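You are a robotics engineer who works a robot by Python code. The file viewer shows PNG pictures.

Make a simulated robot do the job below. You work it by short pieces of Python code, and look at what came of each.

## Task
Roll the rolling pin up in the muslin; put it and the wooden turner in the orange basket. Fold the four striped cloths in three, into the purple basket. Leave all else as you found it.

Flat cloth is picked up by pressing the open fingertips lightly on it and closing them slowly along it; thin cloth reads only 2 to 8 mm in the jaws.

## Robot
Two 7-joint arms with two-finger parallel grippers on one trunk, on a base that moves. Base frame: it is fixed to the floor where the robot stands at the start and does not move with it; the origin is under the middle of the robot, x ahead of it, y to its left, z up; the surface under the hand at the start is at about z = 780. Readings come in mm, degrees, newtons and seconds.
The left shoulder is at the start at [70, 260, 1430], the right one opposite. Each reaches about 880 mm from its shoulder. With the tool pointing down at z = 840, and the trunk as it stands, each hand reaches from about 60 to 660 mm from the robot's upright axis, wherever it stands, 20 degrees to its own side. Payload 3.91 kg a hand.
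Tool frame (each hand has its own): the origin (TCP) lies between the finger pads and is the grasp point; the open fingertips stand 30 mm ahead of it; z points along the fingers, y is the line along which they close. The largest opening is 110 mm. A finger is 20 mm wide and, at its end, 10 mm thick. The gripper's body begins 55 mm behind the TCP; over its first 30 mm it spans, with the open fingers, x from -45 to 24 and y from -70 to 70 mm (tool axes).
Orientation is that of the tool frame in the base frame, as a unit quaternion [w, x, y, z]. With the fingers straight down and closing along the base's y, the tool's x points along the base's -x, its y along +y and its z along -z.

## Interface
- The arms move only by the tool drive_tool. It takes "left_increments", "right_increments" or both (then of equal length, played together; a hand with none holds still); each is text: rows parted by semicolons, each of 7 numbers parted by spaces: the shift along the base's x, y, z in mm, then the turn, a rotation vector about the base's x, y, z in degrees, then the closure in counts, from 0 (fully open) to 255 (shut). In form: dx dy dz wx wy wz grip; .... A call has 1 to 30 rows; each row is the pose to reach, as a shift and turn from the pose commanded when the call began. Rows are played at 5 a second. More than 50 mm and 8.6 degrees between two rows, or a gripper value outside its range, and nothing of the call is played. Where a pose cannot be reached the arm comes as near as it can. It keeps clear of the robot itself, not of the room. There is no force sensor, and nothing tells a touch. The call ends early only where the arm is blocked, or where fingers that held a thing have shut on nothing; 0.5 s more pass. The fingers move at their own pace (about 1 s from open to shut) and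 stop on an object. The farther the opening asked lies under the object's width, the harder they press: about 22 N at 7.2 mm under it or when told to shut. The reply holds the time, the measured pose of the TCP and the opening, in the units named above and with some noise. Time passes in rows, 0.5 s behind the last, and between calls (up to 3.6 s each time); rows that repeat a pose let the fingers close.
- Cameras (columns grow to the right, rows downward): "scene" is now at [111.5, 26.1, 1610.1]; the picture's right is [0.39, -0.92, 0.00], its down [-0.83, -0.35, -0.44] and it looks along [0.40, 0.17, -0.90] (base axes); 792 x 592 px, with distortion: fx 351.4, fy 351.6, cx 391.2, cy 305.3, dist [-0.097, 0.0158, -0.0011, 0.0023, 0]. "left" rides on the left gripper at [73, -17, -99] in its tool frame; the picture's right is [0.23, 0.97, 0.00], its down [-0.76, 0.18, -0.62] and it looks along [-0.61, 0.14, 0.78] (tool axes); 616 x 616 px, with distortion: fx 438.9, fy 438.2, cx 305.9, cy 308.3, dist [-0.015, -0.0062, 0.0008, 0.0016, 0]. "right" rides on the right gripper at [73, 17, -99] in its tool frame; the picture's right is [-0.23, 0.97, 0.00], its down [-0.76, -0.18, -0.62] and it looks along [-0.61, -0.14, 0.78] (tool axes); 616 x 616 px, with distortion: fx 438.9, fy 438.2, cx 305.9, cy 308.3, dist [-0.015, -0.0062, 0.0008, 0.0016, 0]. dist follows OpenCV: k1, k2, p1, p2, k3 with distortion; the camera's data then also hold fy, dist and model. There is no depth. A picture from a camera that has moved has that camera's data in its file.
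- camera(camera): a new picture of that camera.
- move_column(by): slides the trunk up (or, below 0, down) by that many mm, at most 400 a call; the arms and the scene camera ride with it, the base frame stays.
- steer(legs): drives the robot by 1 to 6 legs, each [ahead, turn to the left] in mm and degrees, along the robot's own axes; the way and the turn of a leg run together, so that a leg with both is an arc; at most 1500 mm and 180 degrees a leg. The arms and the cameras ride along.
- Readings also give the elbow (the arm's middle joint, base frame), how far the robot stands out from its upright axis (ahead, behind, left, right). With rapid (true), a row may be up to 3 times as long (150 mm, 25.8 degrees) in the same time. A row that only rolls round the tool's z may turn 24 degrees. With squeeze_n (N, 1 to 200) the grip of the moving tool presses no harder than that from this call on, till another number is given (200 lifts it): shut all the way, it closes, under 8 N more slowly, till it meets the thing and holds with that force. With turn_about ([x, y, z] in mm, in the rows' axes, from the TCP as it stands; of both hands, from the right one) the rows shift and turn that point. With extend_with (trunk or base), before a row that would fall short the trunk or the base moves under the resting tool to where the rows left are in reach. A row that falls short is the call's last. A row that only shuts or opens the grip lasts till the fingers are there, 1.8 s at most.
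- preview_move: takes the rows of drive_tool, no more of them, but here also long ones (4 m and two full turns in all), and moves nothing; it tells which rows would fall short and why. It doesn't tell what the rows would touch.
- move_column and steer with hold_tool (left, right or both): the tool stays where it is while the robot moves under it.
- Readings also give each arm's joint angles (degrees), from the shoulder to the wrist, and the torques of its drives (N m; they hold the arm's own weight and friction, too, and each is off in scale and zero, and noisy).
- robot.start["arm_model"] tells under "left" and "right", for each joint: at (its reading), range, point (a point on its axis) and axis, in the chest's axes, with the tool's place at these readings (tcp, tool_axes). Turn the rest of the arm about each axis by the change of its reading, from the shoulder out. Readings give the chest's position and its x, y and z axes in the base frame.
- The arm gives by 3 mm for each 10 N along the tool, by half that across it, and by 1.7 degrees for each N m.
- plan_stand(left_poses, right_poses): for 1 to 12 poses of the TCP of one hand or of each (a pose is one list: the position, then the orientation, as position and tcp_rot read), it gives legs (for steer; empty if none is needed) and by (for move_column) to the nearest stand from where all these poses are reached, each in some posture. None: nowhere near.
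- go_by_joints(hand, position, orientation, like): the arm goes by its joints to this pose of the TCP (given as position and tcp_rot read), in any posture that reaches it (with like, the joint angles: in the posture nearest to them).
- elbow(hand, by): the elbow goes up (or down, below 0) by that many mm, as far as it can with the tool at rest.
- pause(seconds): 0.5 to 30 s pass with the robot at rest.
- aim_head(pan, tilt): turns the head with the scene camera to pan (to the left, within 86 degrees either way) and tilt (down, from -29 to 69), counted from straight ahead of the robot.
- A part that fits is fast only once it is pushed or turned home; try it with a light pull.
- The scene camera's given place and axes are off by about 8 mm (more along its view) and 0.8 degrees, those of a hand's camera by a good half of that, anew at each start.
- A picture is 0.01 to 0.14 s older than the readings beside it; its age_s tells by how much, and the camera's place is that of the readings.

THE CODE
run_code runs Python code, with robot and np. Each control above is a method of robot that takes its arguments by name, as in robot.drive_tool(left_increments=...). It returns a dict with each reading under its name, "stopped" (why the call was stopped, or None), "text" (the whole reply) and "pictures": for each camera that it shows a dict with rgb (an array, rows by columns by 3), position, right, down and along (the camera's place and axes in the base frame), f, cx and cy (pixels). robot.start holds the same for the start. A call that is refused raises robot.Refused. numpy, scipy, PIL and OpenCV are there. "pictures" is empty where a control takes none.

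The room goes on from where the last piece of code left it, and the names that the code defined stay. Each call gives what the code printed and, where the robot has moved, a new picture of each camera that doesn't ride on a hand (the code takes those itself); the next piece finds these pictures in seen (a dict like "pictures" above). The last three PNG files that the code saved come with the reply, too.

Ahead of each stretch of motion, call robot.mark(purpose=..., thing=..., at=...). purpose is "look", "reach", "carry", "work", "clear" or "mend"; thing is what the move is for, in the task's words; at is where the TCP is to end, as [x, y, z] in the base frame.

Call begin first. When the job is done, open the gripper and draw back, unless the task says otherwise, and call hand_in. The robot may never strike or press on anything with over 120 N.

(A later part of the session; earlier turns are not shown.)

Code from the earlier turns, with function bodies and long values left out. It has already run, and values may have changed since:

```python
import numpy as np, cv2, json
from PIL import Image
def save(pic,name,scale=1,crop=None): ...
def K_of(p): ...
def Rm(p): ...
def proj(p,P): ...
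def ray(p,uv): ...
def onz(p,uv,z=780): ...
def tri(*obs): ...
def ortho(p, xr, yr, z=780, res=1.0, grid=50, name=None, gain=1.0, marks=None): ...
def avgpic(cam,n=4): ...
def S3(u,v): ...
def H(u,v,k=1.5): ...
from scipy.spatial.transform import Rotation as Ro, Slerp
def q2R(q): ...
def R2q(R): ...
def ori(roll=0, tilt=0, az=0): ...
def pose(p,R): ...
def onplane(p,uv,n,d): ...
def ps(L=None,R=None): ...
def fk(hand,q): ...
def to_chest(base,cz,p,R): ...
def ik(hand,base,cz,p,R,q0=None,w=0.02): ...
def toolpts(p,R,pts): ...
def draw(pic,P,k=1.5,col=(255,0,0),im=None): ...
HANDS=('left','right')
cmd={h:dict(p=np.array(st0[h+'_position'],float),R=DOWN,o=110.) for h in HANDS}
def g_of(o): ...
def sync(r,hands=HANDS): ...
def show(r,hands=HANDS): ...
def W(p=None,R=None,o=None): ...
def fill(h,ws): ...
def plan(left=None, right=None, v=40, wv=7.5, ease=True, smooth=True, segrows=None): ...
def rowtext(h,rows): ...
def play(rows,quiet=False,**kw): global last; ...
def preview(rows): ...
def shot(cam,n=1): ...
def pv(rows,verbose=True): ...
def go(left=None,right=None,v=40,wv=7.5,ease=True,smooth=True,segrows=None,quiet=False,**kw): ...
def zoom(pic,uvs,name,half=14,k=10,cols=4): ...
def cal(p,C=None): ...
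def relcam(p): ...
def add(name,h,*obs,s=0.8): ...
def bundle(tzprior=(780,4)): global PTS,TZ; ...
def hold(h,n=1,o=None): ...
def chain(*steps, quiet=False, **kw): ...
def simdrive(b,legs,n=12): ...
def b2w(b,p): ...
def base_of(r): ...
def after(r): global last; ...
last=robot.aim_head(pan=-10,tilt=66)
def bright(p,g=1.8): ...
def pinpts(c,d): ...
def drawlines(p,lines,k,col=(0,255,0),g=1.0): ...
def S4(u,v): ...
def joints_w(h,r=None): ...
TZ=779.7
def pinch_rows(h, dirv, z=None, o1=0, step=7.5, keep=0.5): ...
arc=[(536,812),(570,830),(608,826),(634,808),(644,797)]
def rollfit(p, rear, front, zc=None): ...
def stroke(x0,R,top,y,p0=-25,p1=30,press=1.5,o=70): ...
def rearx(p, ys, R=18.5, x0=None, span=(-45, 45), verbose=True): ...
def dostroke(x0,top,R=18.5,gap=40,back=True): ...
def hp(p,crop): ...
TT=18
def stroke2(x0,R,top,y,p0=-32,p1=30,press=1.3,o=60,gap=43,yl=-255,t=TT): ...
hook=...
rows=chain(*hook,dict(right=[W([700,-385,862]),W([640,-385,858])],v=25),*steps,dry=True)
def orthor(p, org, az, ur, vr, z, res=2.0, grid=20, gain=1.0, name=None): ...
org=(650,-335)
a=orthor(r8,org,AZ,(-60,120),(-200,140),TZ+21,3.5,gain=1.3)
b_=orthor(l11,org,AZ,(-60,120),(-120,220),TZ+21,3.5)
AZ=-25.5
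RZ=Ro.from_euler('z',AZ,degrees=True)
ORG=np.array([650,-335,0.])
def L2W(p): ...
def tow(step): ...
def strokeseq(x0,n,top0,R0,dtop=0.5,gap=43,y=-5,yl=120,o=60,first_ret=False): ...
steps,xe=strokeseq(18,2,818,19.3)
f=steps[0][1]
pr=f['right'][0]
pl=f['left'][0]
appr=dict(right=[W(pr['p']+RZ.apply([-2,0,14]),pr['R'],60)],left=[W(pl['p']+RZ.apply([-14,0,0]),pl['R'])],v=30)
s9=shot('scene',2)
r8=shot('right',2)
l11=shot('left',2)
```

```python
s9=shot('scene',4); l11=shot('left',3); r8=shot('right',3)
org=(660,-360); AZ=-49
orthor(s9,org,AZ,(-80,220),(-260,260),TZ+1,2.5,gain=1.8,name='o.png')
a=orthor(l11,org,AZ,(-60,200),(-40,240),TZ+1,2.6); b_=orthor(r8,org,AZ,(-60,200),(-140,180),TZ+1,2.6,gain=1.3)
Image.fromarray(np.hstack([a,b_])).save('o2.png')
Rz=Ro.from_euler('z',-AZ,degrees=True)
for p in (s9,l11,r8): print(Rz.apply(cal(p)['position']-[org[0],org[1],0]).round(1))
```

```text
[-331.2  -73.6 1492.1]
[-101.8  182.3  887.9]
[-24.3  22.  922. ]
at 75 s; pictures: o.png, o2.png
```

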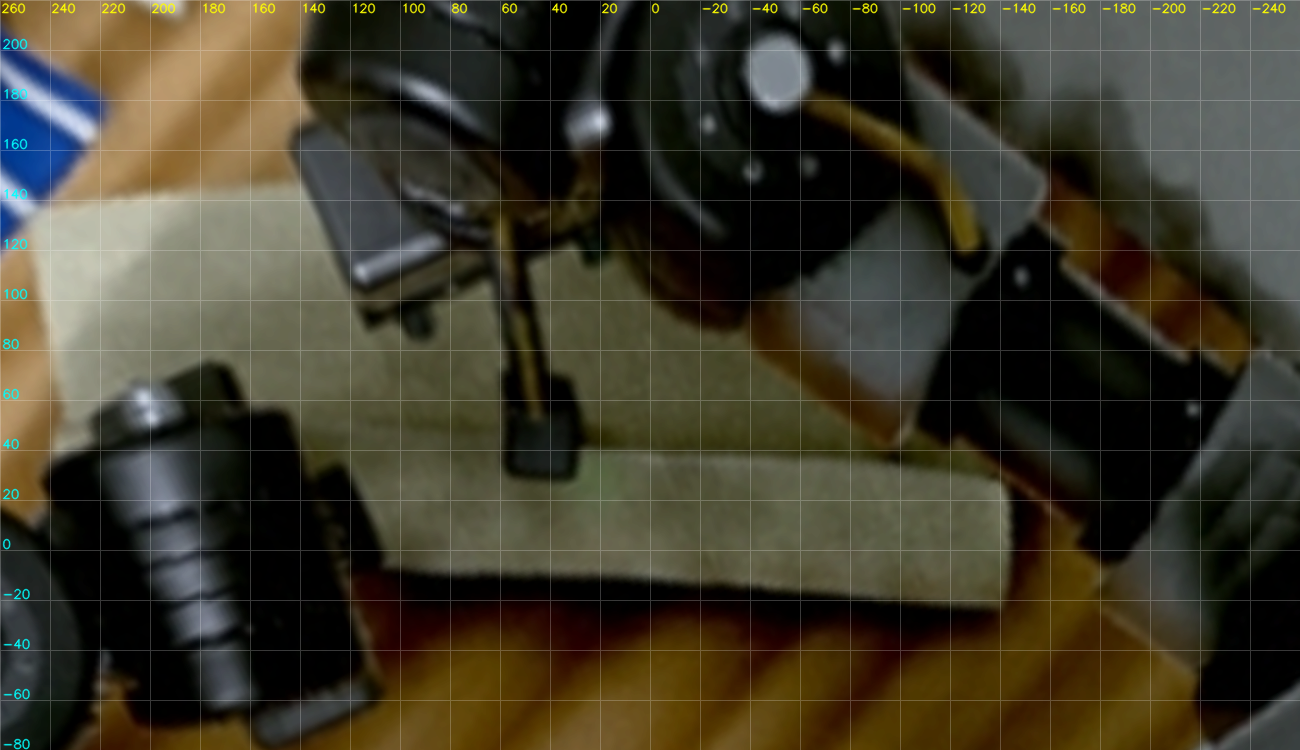

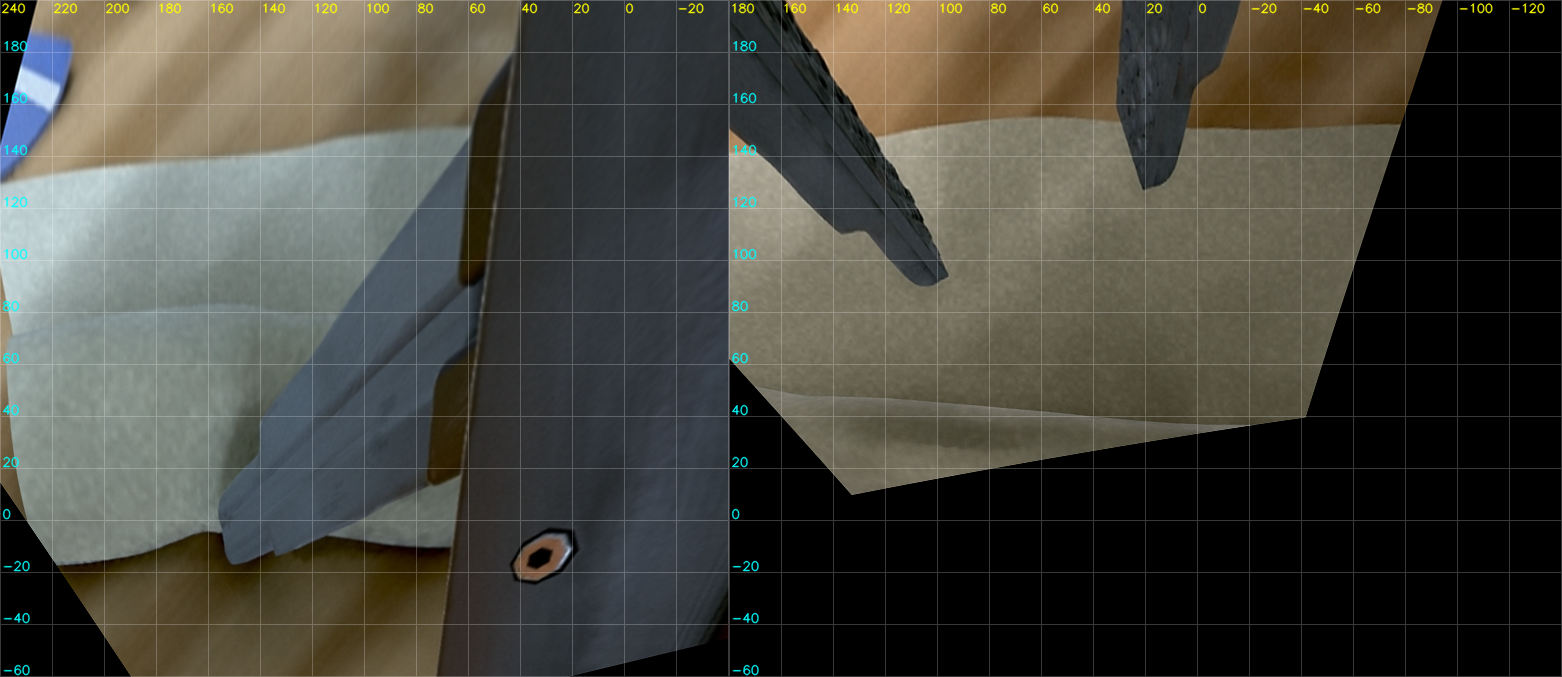

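```python
def U(az): return np.array([np.cos(np.radians(az)),np.sin(np.radians(az)),0.])
def V(az): return U(az+90)
def oriA(az,tilt=0,roll=-90): return ori(roll+az,tilt,az)   # closing along az (roll -90), leaning toward az
def tcp_for(tip,R): return np.array(tip,float)-R.apply([0,0,30])
C0=np.array([700,-333,798.5]); A0=-52; C1=np.array([603,-335,800.]); A1=-16
for off in (20,45,70):
  for tl in (10,16):
    R0=oriA(A0,tl); R1=oriA(A1,tl)
    g0=C0+off*V(A0)-R0.apply([0,0,21]); g1=C1+off*V(A1)-R1.apply([0,0,21])
    Lw=[W(cmd['left']['p']+[-18,6,38],None,20),W(g0+[-5,5,48],R0,64),W(g0,R0,64)]
    Rw=[W([750,-420,875],ori(-50,14)),W([730,-470,885],ori(-85,8),40),W([715,-490,880],ori(-100,5),30)]
    print(off,tl,end=' '); chain(dict(left=Lw,right=Rw,v=30),dict(left=[W(g1,R1,0)],v=20),dry=True)
```

```text
20 10 19 rows: left hand would fall short: row 7, 8, 9, 10 (row 7: the arm would meet the robot's body; short by 13.0 mm and 4.0 degrees; another posture of the arm reaches the last pose; with extend_with the robot looks for a place from which the rows are in reach)
20 16 19 rows: left hand would fall short: row 8, 9 (row 8: the arm would meet the robot's body; short by 14.0 mm and 4.0 degrees; the last pose is in reach with the trunk moved by -50.0 mm; with extend_with the robot looks for a place from which the rows are in reach)
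45 10 20 rows: left hand would fall short: row 8, 9, 10, 11, 12, 13, 14, 15, 16, 17, 18, 19, 20 (row 8: the arm would meet the robot's body; short by 14.0 mm and 6.0 degrees; another posture of the arm reaches the last pose; with extend_with the robot looks for a place from which the rows are in reach)
45 16 20 rows: left hand would fall short: row 9 (row 9: the arm would meet the robot's body; short by 9.0 mm and 6.0 degrees; another posture of the arm reaches the last pose; with extend_with the robot looks for a place from which the rows are in reach)
70 10 20 rows: left hand would fall short: row 8, 9, 10, 11, 12, 13, 14, 15, 16, 17 (row 8: the arm would meet the robot's body; short by 11.0 mm and 6.0 degrees; another posture of the arm reaches the last pose; with extend_with the robot looks for a place from which the rows are in reach)
70 16 20 rows: left hand would fall short: row 9 (row 9: the arm would meet the robot's body; short by 7.0 mm and 5.0 degrees; another posture of the arm reaches the last pose; with extend_with the robot looks for a place from which the rows are in reach)
at 75 s; pictures: scene
```

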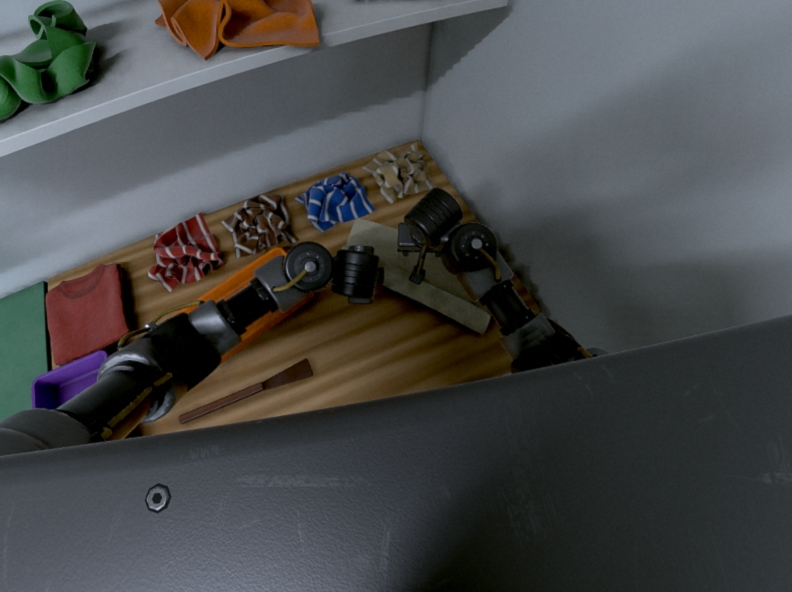

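```python
def oriG(az,tilt=0,lean=0,roll=-90):
    # closing along az (roll -90); lean>0: fingers point to the left of az; tilt>0: toward az
    return Ro.from_euler('z',az,degrees=True)*Ro.from_euler('y',-tilt,degrees=True)*Ro.from_euler('x',lean,degrees=True)*ori(roll)
print(oriG(0,20,0).apply([0,0,1]).round(2),oriG(0,0,-20).apply([0,0,1]).round(2))
for off in (0,25):
  for ln in (-15,-25):
    R0=oriG(A0,8,ln); R1=oriG(A1,8,ln)
    g0=C0+off*V(A0)-R0.apply([0,0,22]); g1=C1+off*V(A1)-R1.apply([0,0,22])
    Lw=[W(cmd['left']['p']+[-18,6,38],None,20),W(g0+[-5,5,48],R0,64),W(g0,R0,64)]
    Rw=[W([750,-420,875],ori(-50,14)),W([730,-470,885],ori(-85,8),40),W([715,-490,880],ori(-100,5),30)]
    print(off,ln,end=' '); chain(dict(left=Lw,right=Rw,v=30),dict(left=[W(g1,R1,0)],v=20),dry=True)
```

```text
[ 0.34  0.   -0.94] [ 0.   -0.34 -0.94]
0 -15 19 rows: left hand would fall short: row 7, 8, 9, 10, 11, 12, 13, 14, 15, 16, 17, 18, 19 (row 7: the arm would meet the robot's body; short by 23.0 mm and 8.0 degrees; another posture of the arm reaches the last pose; with extend_with the robot looks for a place from which the rows are in reach)
0 -25 20 rows: every row is in reach
25 -15 19 rows: every row is in reach
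25 -25 20 rows: every row is in reach
at 75 s; pictures: scene
```

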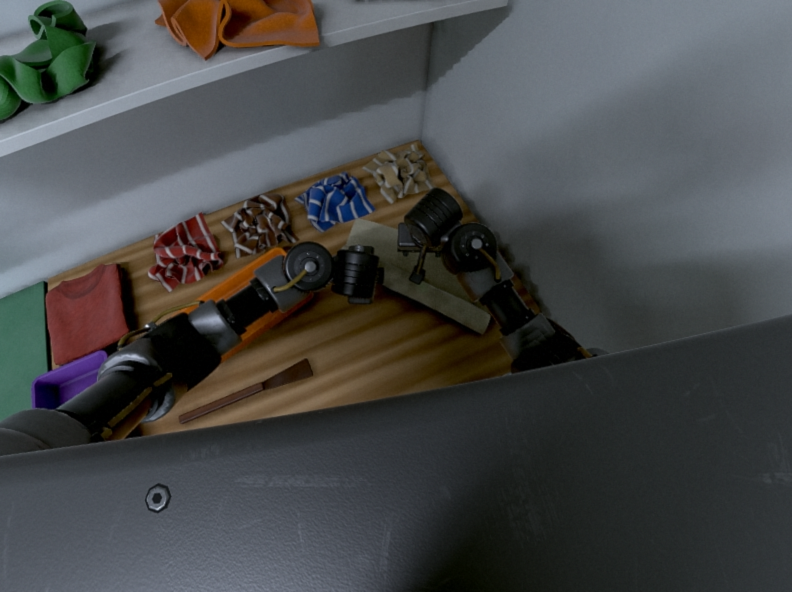

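```python
off,ln=15,-23
R0=oriG(A0,8,ln); R1=oriG(A1,8,ln)
g0=C0+off*V(A0)-R0.apply([0,0,22]); g1=C1+off*V(A1)-R1.apply([0,0,22])
Lw=[W(cmd['left']['p']+[-18,6,38],None,20),W((cmd['left']['p']+g0)/2+[-5,10,52],oriG(-40,16,-12),50),W(g0+[-2,3,42],R0,64)]
robot.mark(purpose='mend',thing='rolling pin in the muslin',at=g0.round().tolist())
chain(dict(left=Lw,right=Rw,v=30))
l12=shot('left',2); s10=shot('scene',2); print(joints_w('right')[3:6])
orthor(l12,C0,A0,(-80,120),(-160,120),TZ+20,3.5,name='o2.png')
print(Ro.from_euler('z',-A0,degrees=True).apply(cal(l12)['position']-[C0[0],C0[1],0]).round(1))
```

```text
left t 79.4 [ 714.6 -313.3  860.5] err [-0.3 -0.  -0.1] [0.3 0.1 0.4] open 62.0 elbow [724.0, 1.0, 1147.0] q [62.2, -1.2, -86.8, 65.5, -64.7, -8.3, 18.9]
right t 79.4 [ 714.9 -489.3  880.1] err [-0.1  0.7  0.1] [-0.2 -0.3  0.2] open 31.2 elbow [411.0, -431.0, 965.0] q [15.6, 2.2, -4.8, 99.9, 11.5, -110.4, 79.9]
[[ 411. -432.  965.]
 [ 632. -464. 1036.]
 [ 697. -489. 1070.]]
[-31.1 122.4 914.2]
at 79 s; pictures: scene, o2.png
```

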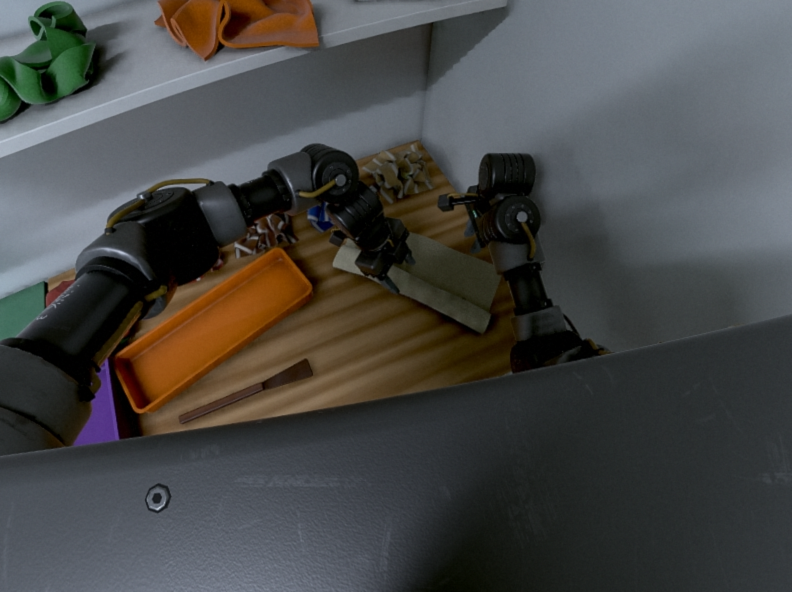

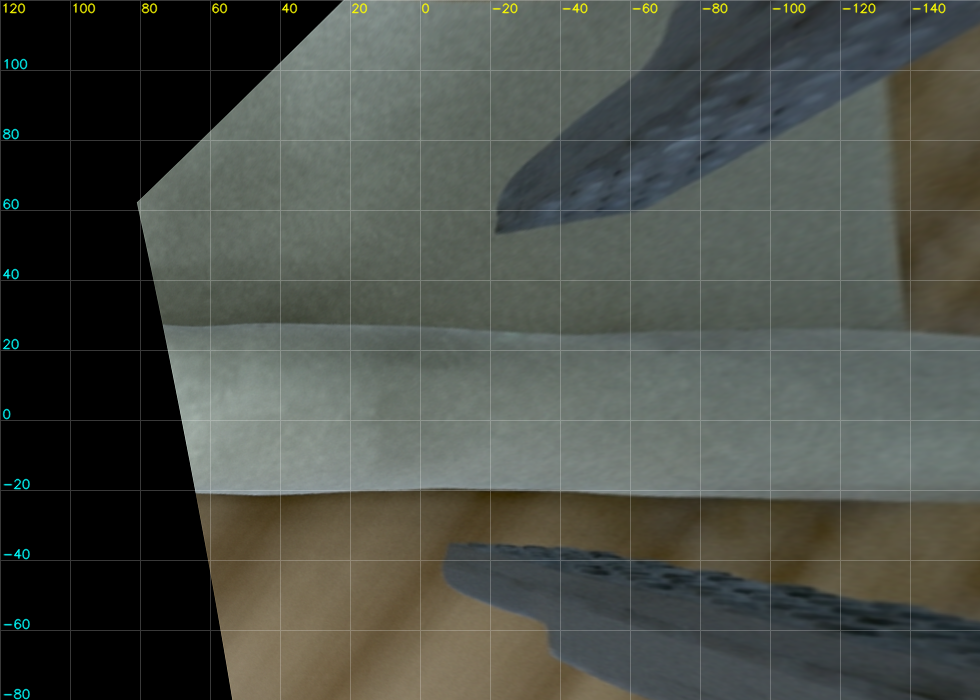

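```python
A1=-11; R1=oriG(A1,8,ln); g1=C1+off*V(A1)-R1.apply([0,0,22])+[0,0,1]
g0=g0+1.5*U(A0)
robot.mark(purpose='mend',thing='rolling pin in the muslin',at=g1.round().tolist())
chain(dict(left=[W(g0,R0,62)],v=25),('grip',{'left':0}))
o_=last['left_opening']; assert 33<o_<46
chain(dict(left=[W((g0+g1)/2+[-12,0,3],oriG((A0+A1)/2+3,8,ln)),W(g1,R1,0)],v=18,wv=6))
l12=shot('left',2); s10=shot('scene',3)
orthor(s10,C1,A1,(-80,220),(-260,260),TZ+1,2.5,gain=1.8,name='o.png')
save(l12,'l.png',1)
```

```text
left t 81.3 [ 718.1 -316.9  818.7] err [0.3 0.5 0.1] [ 0.3 -0.1  0.4] open 36.3 elbow [708.0, -14.0, 1131.0] q [59.5, -4.0, -89.5, 56.0, -60.1, -6.2, 12.3]
left t 83.4 [ 604.6 -310.2  821.1] err [-0.1  1.1  0. ] [ 0.2 -0.   0.3] open 36.1 elbow [660.0, 35.0, 1051.0] q [44.0, 1.6, -84.7, 90.0, -58.2, -48.4, 62.4]
at 83 s; pictures: scene, o.png, l.png
```

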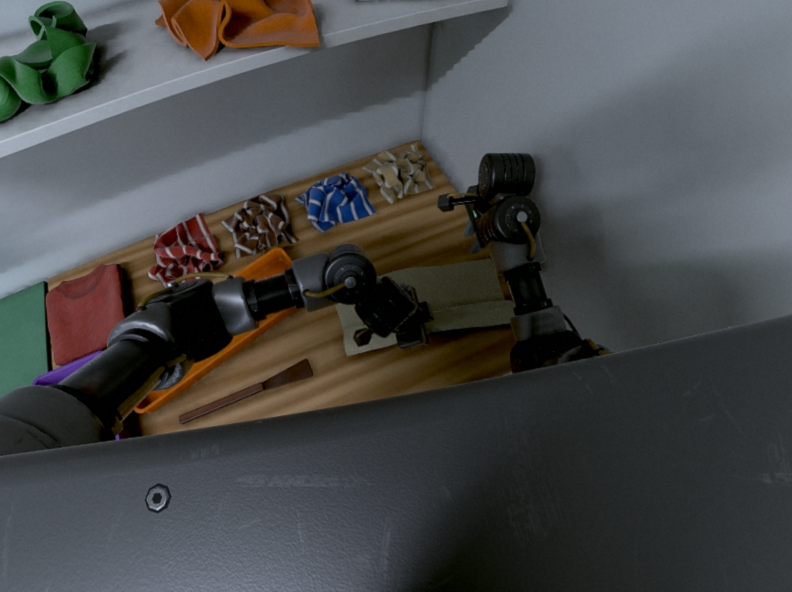

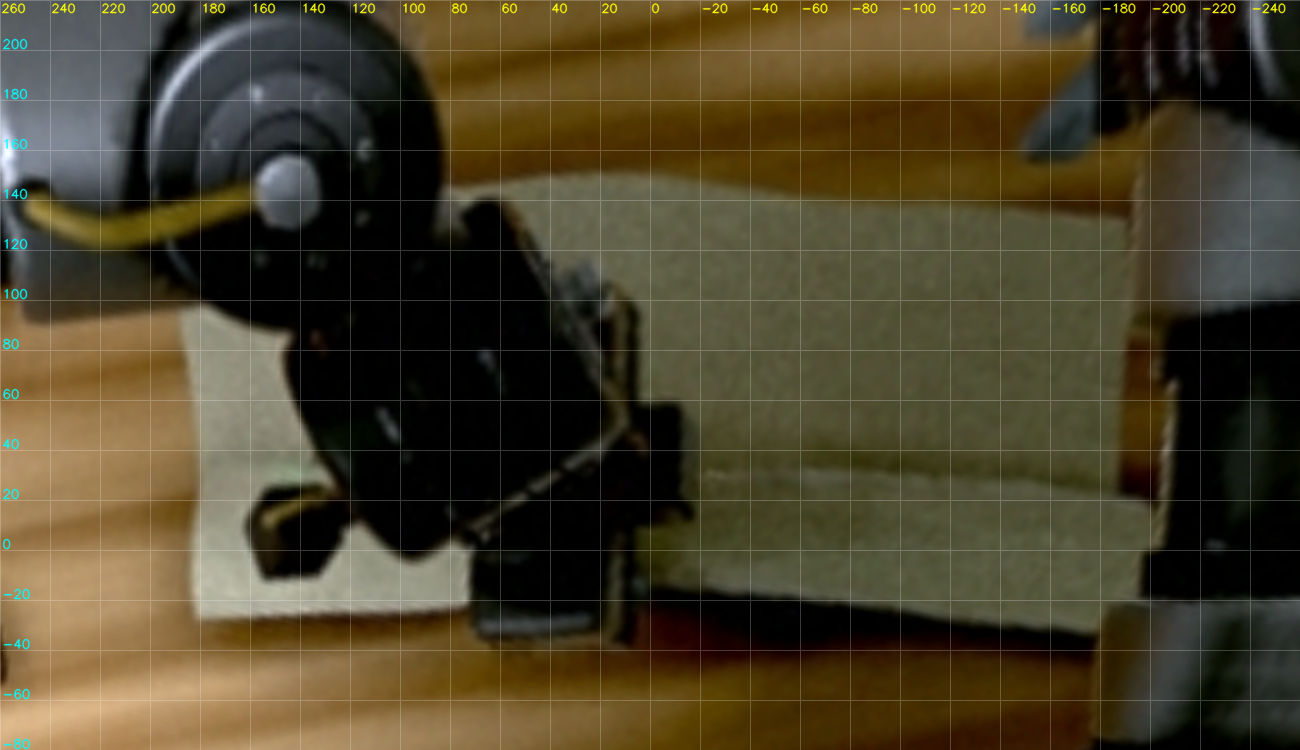

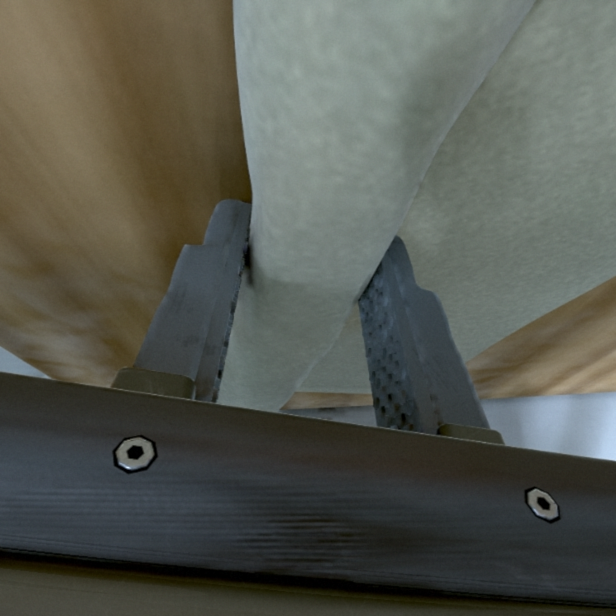

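```python
def LW(u,v,z,C=None,az=None):
    C=C1 if C is None else C; az=A1 if az is None else az
    p=np.array([C[0],C[1],0.])+u*U(az)+v*V(az); p[2]=z; return p
Rv=oriG(A1)
robot.mark(purpose='reach',thing='muslin',at=LW(114,150,809).round().tolist())
chain(('grip',{'left':54}),dict(left=[W(g1+[0,0,40],None,54),W(LW(60,100,866),oriG(A1,3,-8),40),W(LW(112,150,838),Rv,32)],right=[W(),W(LW(122,-140,865),Rv,32),W(LW(114,-148,838))],v=30))
l12=shot('left',2); r9=shot('right',2); print(joints_w('right')[3:6])
a=orthor(l12,C1,A1,(-20,180),(40,230),TZ+1,3.5); b_=orthor(r9,C1,A1,(-20,180),(-260,-70),TZ+1,3.5,gain=1.4)
Image.fromarray(np.hstack([a,b_])).save('o2.png')
s10=shot('scene',3); orthor(s10,C1,A1,(-80,220),(-260,260),TZ+20,2,gain=1.8,name='o.png')
```

```text
left t 86.2 [ 741.7 -208.2  838.3] err [0.1 0.9 0.3] [-0.  -0.   0.1] open 33.1 elbow [746.0, 10.0, 1188.0] q [70.7, 0.7, -105.5, 75.8, -70.0, -14.9, 77.7]
right t 86.2 [ 687.2 -501.2  838.5] err [0.5 0.8 0.5] [ 0.1 -0.2  0.3] open 31.2 elbow [392.0, -432.0, 959.0] q [12.8, 2.9, -3.0, 96.0, 11.7, -108.8, 78.6]
[[ 393. -433.  959.]
 [ 619. -474. 1004.]
 [ 686. -502. 1029.]]
at 86 s; pictures: scene, o2.png, o.png
```

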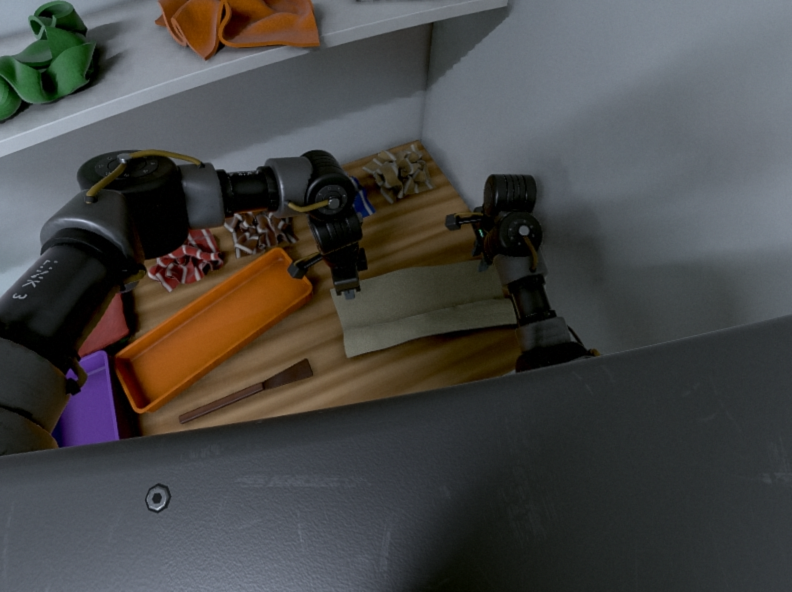

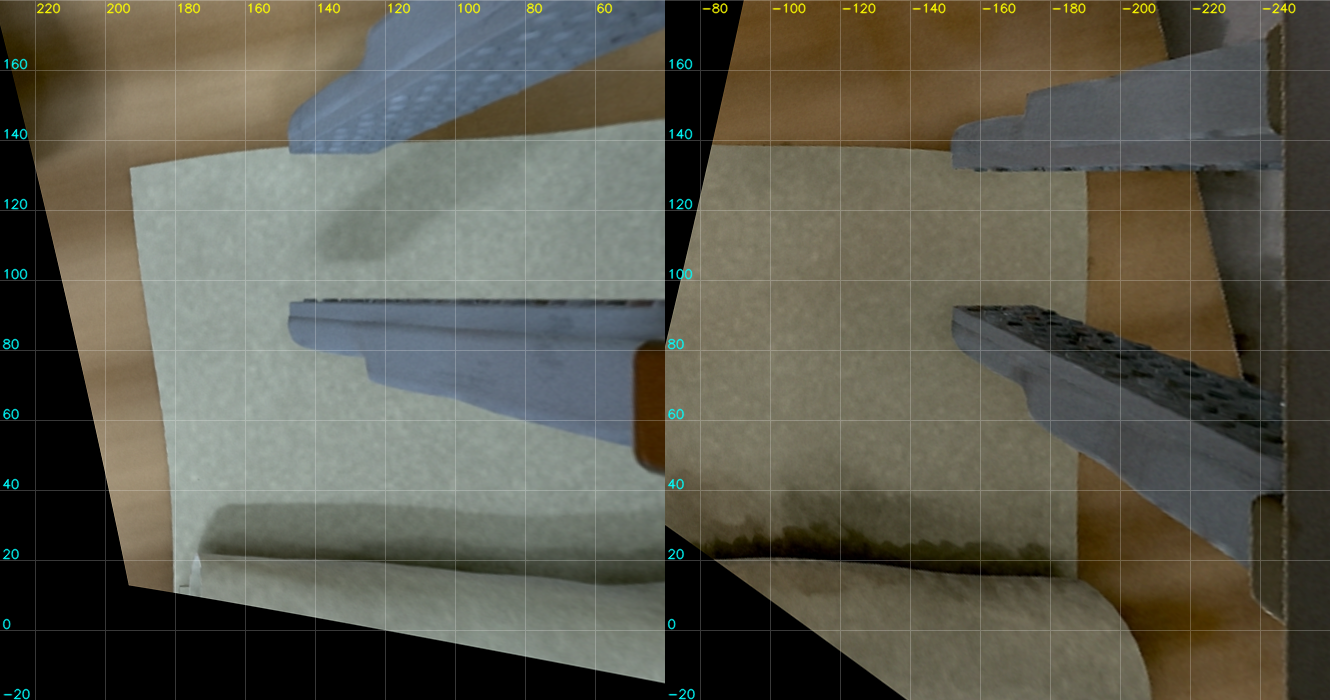

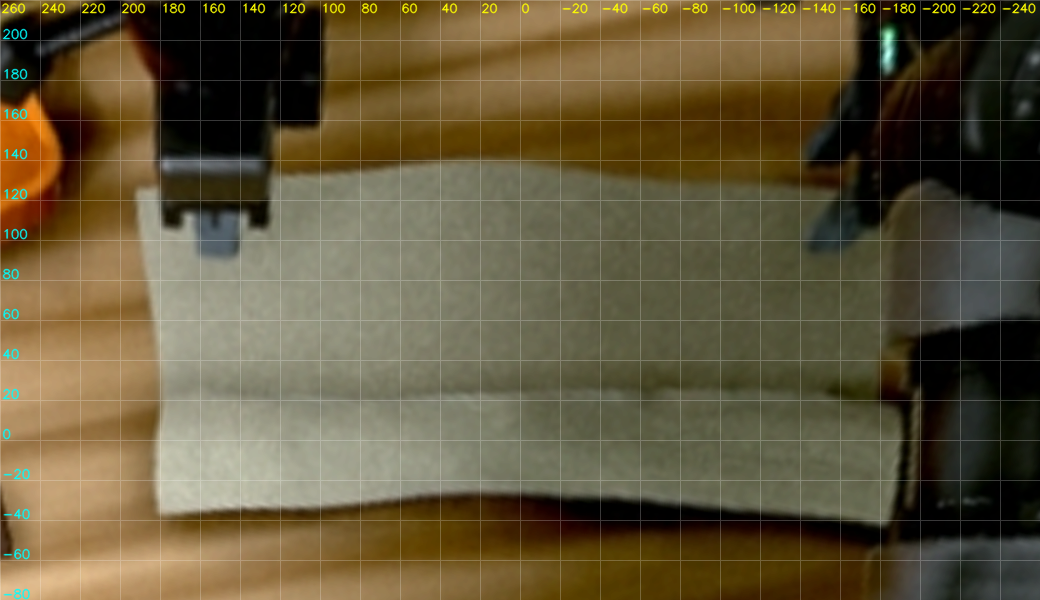

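```python
robot.mark(purpose='reach',thing='muslin',at=LW(101,150,809).round().tolist())
go(left=[W(LW(115,150,814)),W(LW(115,150,809))],right=[W(LW(115,-148,814)),W(LW(115,-148,808.8))],v=20,segrows=[1.3,1])
chain(('rows',{h:pinch_rows(h,-U(A1)) for h in HANDS}),('wait',2))
assert all(1<last[h+'_opening']<6 for h in HANDS)
arc=[(88,40,4),(54,75,11),(10,83,19),(-28,64,27),(-47,38,33),(-53,20,36)]
Lw=[W(tcp_for(LW(u,150,TZ+h),oriG(A1,t)),oriG(A1,t)) for u,h,t in arc]
Rw=[W(tcp_for(LW(u-2,-148,TZ+h),oriG(A1,t)),oriG(A1,t)) for u,h,t in arc]
robot.mark(purpose='work',thing='muslin',at=Lw[-1]['p'].round().tolist())
go(left=Lw,right=Rw,v=20)
l12=shot('left',2); r9=shot('right',2)
Image.fromarray(np.hstack([l12['rgb'],bright(r9,1.4)])).save('l.png')
s10=shot('scene',3); orthor(s10,C1,A1,(-100,160),(-260,260),TZ+20,2,gain=1.8,name='o.png')
```

```text
left t 87.5 [ 744.  -208.7  811. ] err [-0.5  1.   2. ] [-0.  -0.2  0.1] open 29.6 elbow [738.0, 5.0, 1171.0] q [68.1, -0.3, -107.0, 70.6, -66.8, -15.3, 73.6]
right t 87.5 [ 687.8 -501.6  810.8] err [0.2 0.6 2. ] [ 0.1 -0.2  0.2] open 31.2 elbow [390.0, -427.0, 958.0] q [12.2, 2.1, -2.4, 91.5, 11.9, -103.7, 77.6]
left t 89.0 [ 731.1 -207.2  811. ] err [ 0.3 -0.2  2. ] [-0.4 -0.5  0.1] open 0.0 elbow [738.0, 10.0, 1168.0] q [67.6, 0.3, -106.7, 74.0, -67.3, -17.3, 76.0]
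right t 89.0 [ 675.  -498.4  810.9] err [1.1 1.2 2.1] [ 0.4 -0.1  0.3] open 2.0 elbow [378.0, -425.0, 954.0] q [10.2, 2.2, -2.4, 94.2, 12.1, -104.6, 77.6]
Traceback (most recent call last):
  File "code51", line 5, in <module>
    assert all(1<last[h+'_opening']<6 for h in HANDS)
           ~~~^^^^^^^^^^^^^^^^^^^^^^^^^^^^^^^^^^^^^^^
AssertionError
at 89 s; pictures: scene
```

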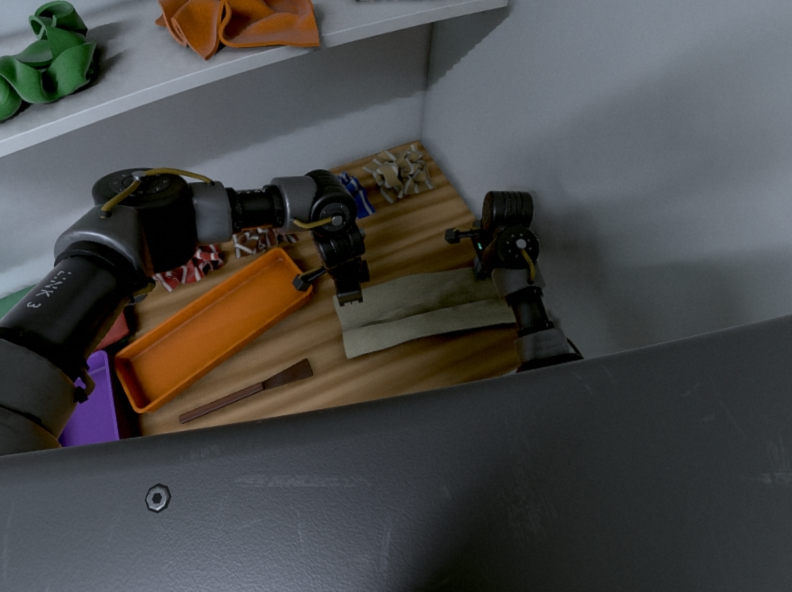

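```python
l12=shot('left',2); r9=shot('right',2)
Image.fromarray(np.hstack([l12['rgb'],bright(r9,1.4)])).save('l.png')
a=orthor(l12,C1,A1,(-20,180),(40,230),TZ+1,3.5); b_=orthor(r9,C1,A1,(-20,180),(-260,-70),TZ+1,3.5,gain=1.4)
Image.fromarray(np.hstack([a,b_])).save('o2.png')
print(robot.camera(camera='left')['text'])
```

```text
taken
at 89 s; pictures: l.png, o2.png
```

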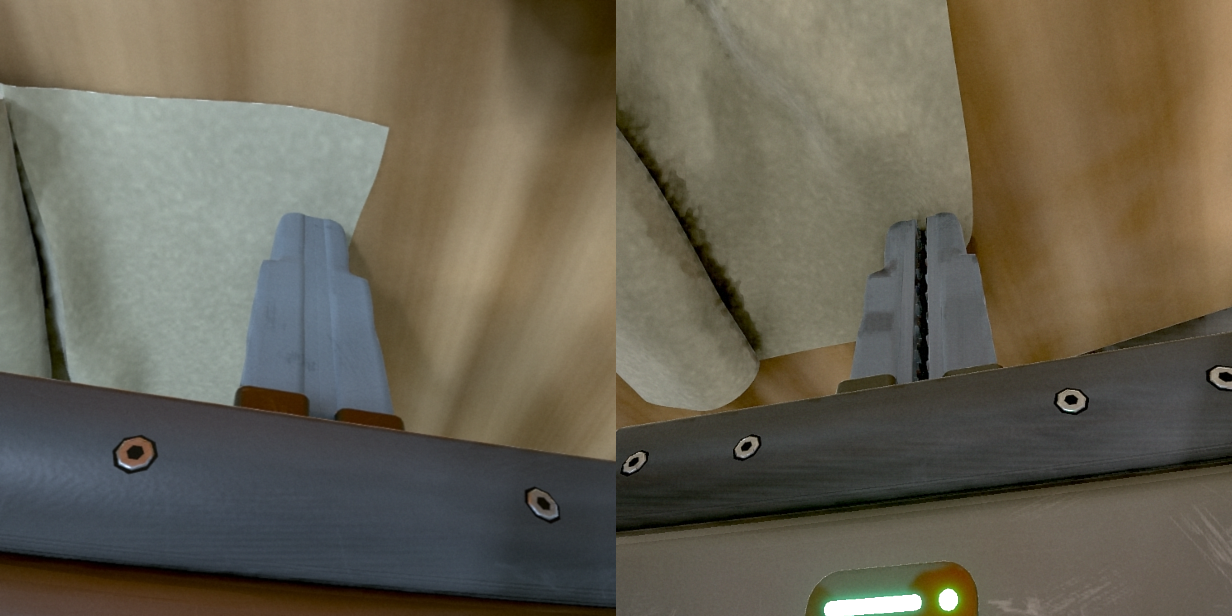

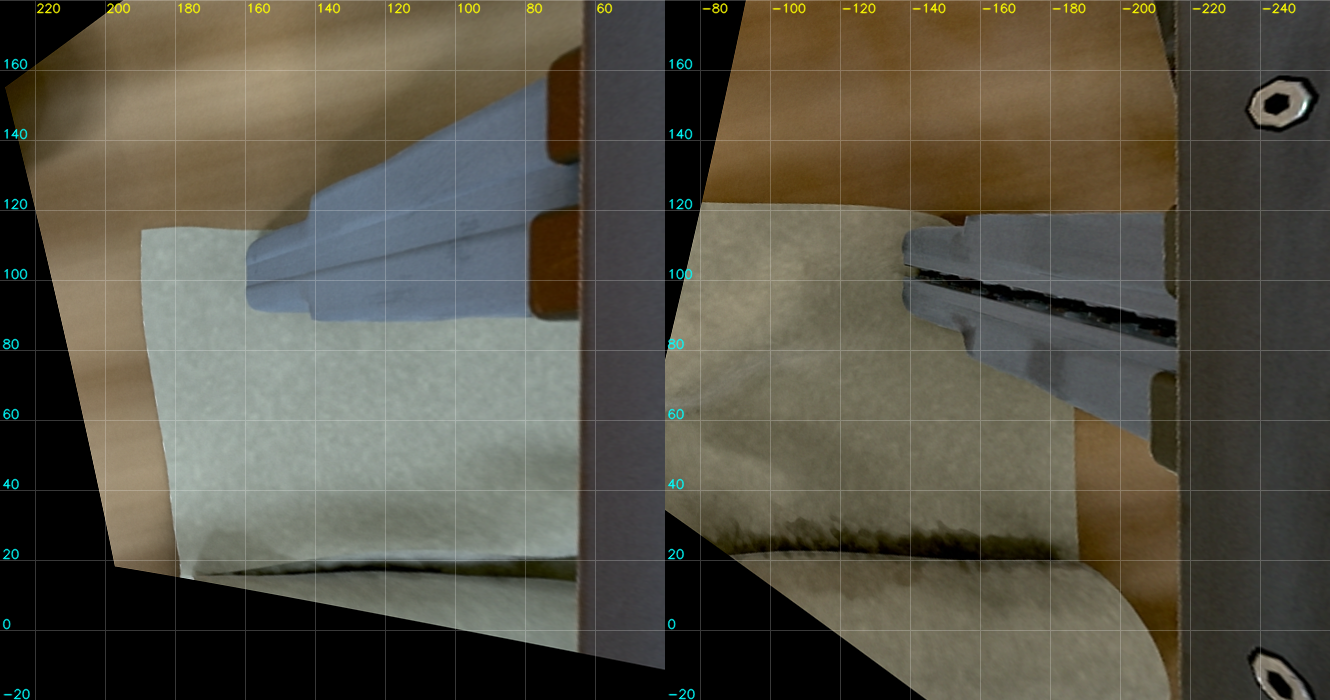

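```python
robot.mark(purpose='mend',thing='muslin',at=LW(84,152,807).round().tolist())
chain(dict(left=[W(LW(92,152,819),o=22),W(LW(84,152,818),o=42),W(LW(84,152,806.8))],segrows=[1,1,1.5],ease=False),('wait',1),quiet=False)
chain(('rows',{'left':pinch_rows('left',-U(A1),keep=0.25)}),('wait',2))
l12=shot('left',2); save(l12,'l.png',1)
```

```text
left t 90.4 [ 714.6 -200.9  811. ] err [0.1 0.9 4.2] [ 0.1 -0.2 -0. ] open 41.6 elbow [737.0, 14.0, 1164.0] q [66.9, 1.0, -106.4, 77.4, -68.8, -19.0, 78.7]
left t 92.2 [ 706.7 -200.4  810.9] err [ 1.6 -0.4  4.1] [ 0.1 -0.2  0.1] open 2.0 elbow [736.0, 15.0, 1162.0] q [66.5, 1.1, -106.3, 79.2, -69.2, -20.2, 80.3]
at 92 s; pictures: scene, l.png
```

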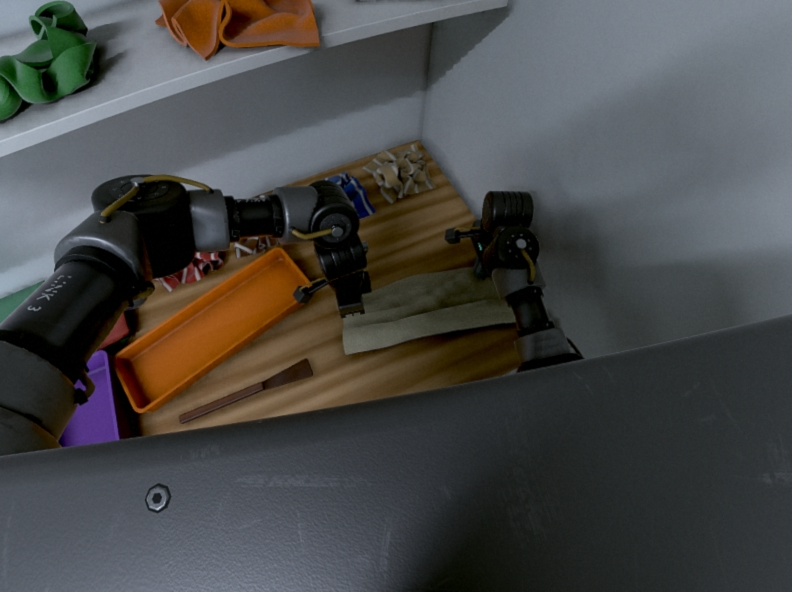

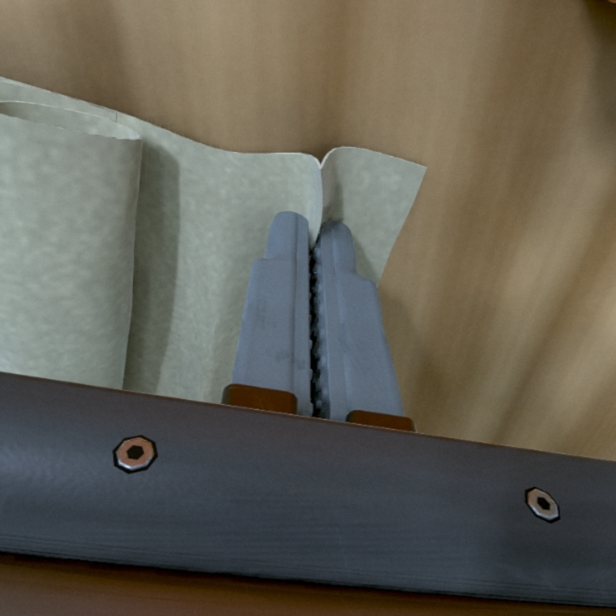

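```python
ts=(4,11,19,27,33,36)
aL=[(74,36),(48,66),(8,75),(-26,58),(-42,38),(-48,22)]; aR=[(90,40),(56,76),(10,85),(-29,66),(-48,40),(-56,21)]
Lw=[W(tcp_for(LW(u,152,TZ+h),oriG(A1,t)),oriG(A1,t)) for (u,h),t in zip(aL,ts)]
Rw=[W(tcp_for(LW(u,-147,TZ+h),oriG(A1,t)),oriG(A1,t)) for (u,h),t in zip(aR,ts)]
robot.mark(purpose='work',thing='muslin',at=Lw[-1]['p'].round().tolist())
go(left=Lw,right=Rw,v=20)
l12=shot('left',2); r9=shot('right',2)
Image.fromarray(np.hstack([l12['rgb'],bright(r9,1.4)])).save('l.png')
s10=shot('scene',3); orthor(s10,C1,A1,(-100,160),(-260,260),TZ+20,2,gain=1.8,name='o.png')
```

```text
14 rows: left hand would fall short: row 11, 12, 13, 14 (row 11: joint 2, 5 at its end (1 is at the shoulder); short by 12.0 mm and 3.0 degrees; another posture of the arm reaches the last pose; with extend_with the robot looks for a place from which the rows are in reach)
right hand would fall short: row 11, 12, 13, 14 (row 11: the arm would meet the robot's body; short by 9.0 mm and 2.0 degrees; another posture of the arm reaches the last pose; with extend_with the robot looks for a place from which the rows are in reach)
Traceback (most recent call last):
  File "code54", line 7, in <module>
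    go(left=Lw,right=Rw,v=20)
    ~~^^^^^^^^^^^^^^^^^^^^^^^
  File "code8", line 11, in go
    pv(rows); raise RuntimeError('preview refuses; nothing moved')
              ^^^^^^^^^^^^^^^^^^^^^^^^^^^^^^^^^^^^^^^^^^^^^^^^^^^^
RuntimeError: preview refuses; nothing moved
at 92 s; pictures: scene
```

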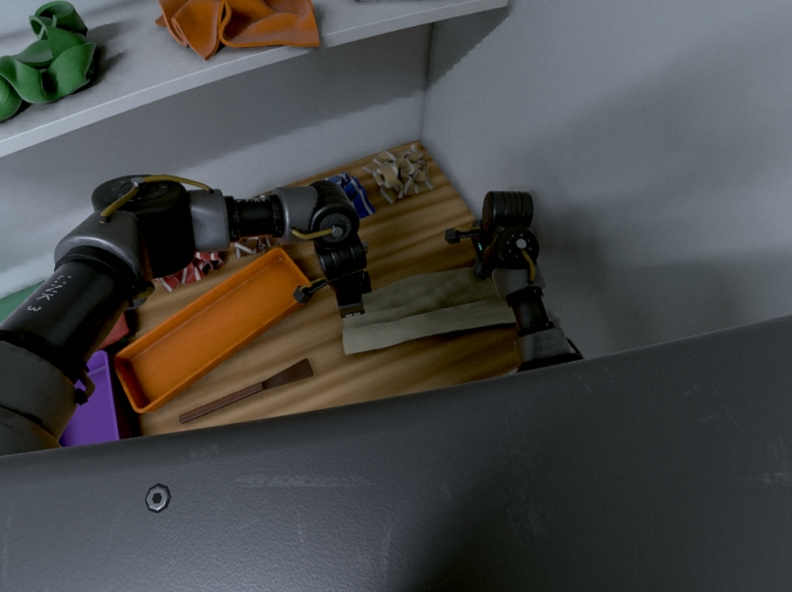

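```python
def arcW(a,v,tend,lean=0,yaw=0):
    fr=(0.1,0.3,0.53,0.75,0.92,1)
    return [W(tcp_for(LW(u,v,TZ+h),oriG(A1+yaw*f,tend*f,lean*f)),oriG(A1+yaw*f,tend*f,lean*f)) for (u,h),f in zip(a,fr)]
def ok(**kw): return pv(plan(**kw),False)
for t in (0,10,20,28,36,45):
    print(t,'L',[ok(left=arcW(aL,152,t,ln_),v=20) for ln_ in (0,-10,-20)],'R',[ok(right=arcW(aR,-147,t,ln_),v=20) for ln_ in (0,-10,10)])
```

```text
0 L [True, True, True] R [False, False, False]
10 L [True, True, True] R [False, False, False]
20 L [True, True, True] R [True, True, False]
28 L [False, True, True] R [False, False, False]
36 L [False, False, False] R [False, False, False]
45 L [False, False, False] R [False, False, False]
at 92 s; pictures: scene
```

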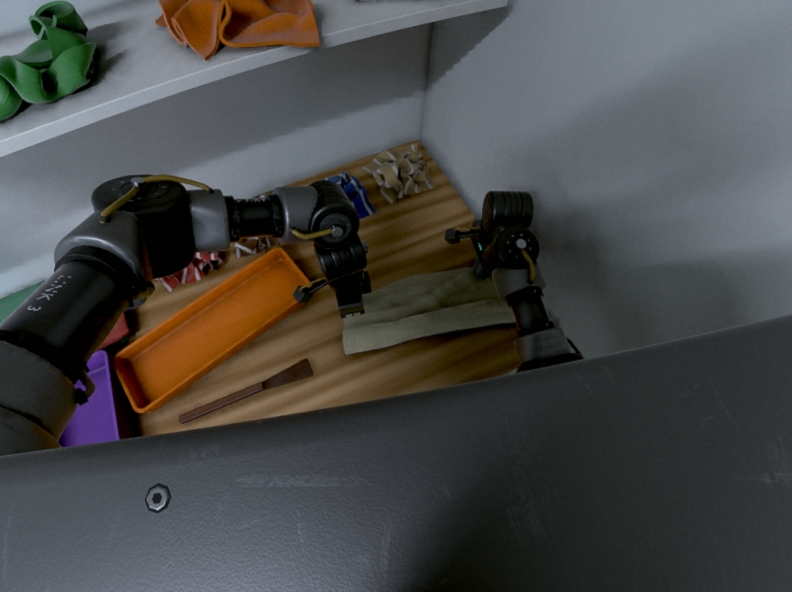

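```python
rows=plan(left=arcW(aL,152,20),right=arcW(aR,-147,20),v=20); assert pv(rows)
N=len(rows['left']); k=N-4
robot.mark(purpose='work',thing='muslin',at=rows['left'][-1]['p'].round().tolist())
play({h:r[:k] for h,r in rows.items()})
assert last['right_elbow'][1]>-490
rest={h:r[k:] for h,r in rows.items()}; assert pv(rest)
play(rest)
l12=shot('left',2); r9=shot('right',2)
Image.fromarray(np.hstack([l12['rgb'],bright(r9,1.4)])).save('l.png')
s10=shot('scene',3); orthor(s10,C1,A1,(-100,160),(-260,260),TZ+20,2,gain=1.8,name='o.png')
```

```text
14 rows: every row is in reach
left t 94.7 [ 604.9 -180.6  871.7] err [-0.5  0.   0.3] [-0.1 -0.2  0.1] open 2.0 elbow [728.0, -62.0, 1228.0] q [77.9, -11.3, -123.5, 112.9, -75.2, -34.1, 130.1]
right t 94.7 [ 546.5 -473.1  881.3] err [0.1 0.6 1.2] [ 0.2 -0.2  0.1] open 2.0 elbow [223.0, -397.0, 947.0] q [-13.7, 3.4, -1.3, 132.0, 13.1, -104.3, 77.5]
4 rows: every row is in reach
left t 96.5 [ 574.6 -174.6  829.4] err [-0.2  0.1 -0.3] [ 0.2 -0.1  0.2] open 2.0 elbow [690.0, -94.0, 1182.0] q [70.1, -18.1, -131.5, 109.3, -80.0, -43.1, 140.3]
right t 96.5 [ 510.8 -466.   829.4] err [0.9 0.7 0.7] [ 0.  -0.3  0.3] open 2.0 elbow [186.0, -307.0, 964.0] q [-22.8, -9.0, 3.7, 128.8, 32.9, -84.5, 45.8]
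at 97 s; pictures: scene, l.png, o.png
```

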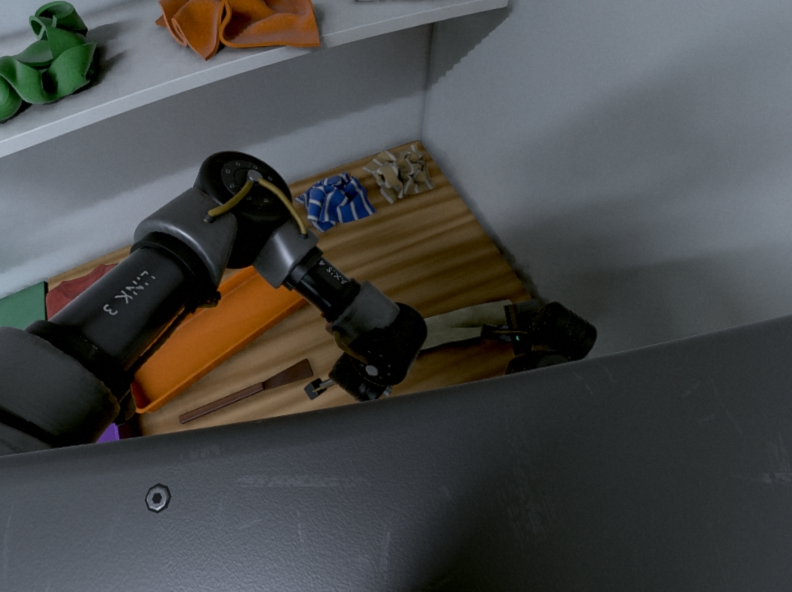

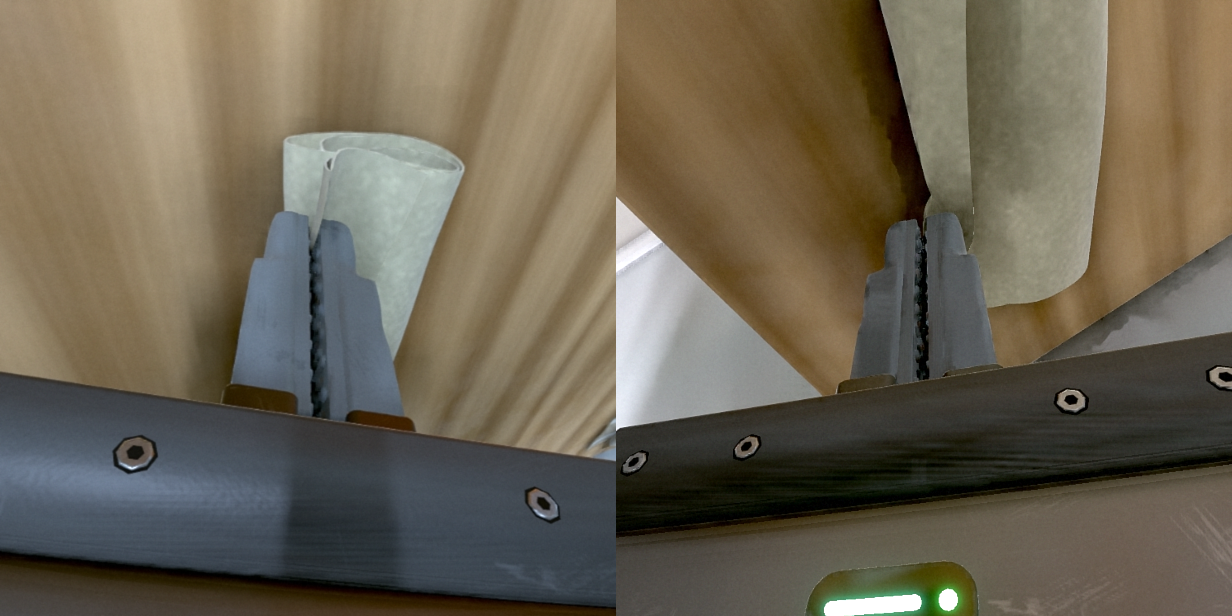

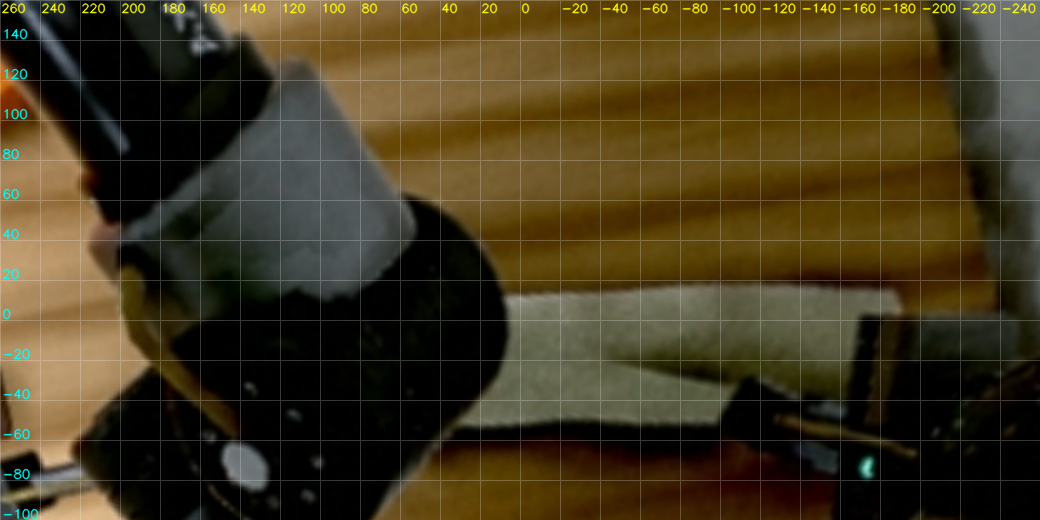

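```python
C2=LW(-8,-4,798.5); RG=oriG(A1,12,-22); g2=C2-RG.apply([0,0,22])
pl,pr=cmd['left']['p'],cmd['right']['p']
st=[dict(left=[W(pl-4*U(A1)+[0,0,2],o=22)],right=[W(pr-2*U(A1)+[0,0,2],o=22)],ease=False,segrows=[2]),('wait',1),
    dict(left=[W(pl+[0,0,42]),W((pl+g2)/2+[0,0,56],oriG(A1,16,-14),50),W(g2+[-2,3,46],RG,76)],right=[W(pr+[4,-2,45]),W([580,-485,890],oriG(A1,20)),W([620,-490,895],oriG(A1,20))],v=30)]
robot.mark(purpose='reach',thing='rolling pin in the muslin',at=g2.round().tolist())
chain(*st)
l12=shot('left',2); r9=shot('right',2); s10=shot('scene',3)
orthor(l12,C2,A1,(-90,70),(-220,100),TZ+20,3.5,name='o2.png')
Image.fromarray(np.hstack([l12['rgb'],bright(r9,1.4)])).save('l.png')
orthor(s10,C2,A1,(-100,100),(-260,260),TZ+20,2,gain=1.8,name='o.png')
print(Ro.from_euler('z',-A1,degrees=True).apply(cal(l12)['position']-[C2[0],C2[1],0]).round(1))
```

```text
left t 99.5 [ 589.4 -324.9  864.5] err [-0.4  0.6  0. ] [0.2 0.1 0.2] open 76.0 elbow [719.0, -56.0, 1193.0] q [71.7, -10.5, -116.9, 97.8, -48.6, -38.1, 98.7]
right t 99.5 [ 620.5 -488.9  895.9] err [0.5 1.1 0.9] [ 0.1 -0.2  0.3] open 22.0 elbow [283.0, -423.0, 944.0] q [-3.9, 5.5, -5.1, 125.1, 20.7, -101.1, 74.0]
[-35.2 109.2 918.2]
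at 100 s; pictures: scene, o2.png, l.png, o.png
```

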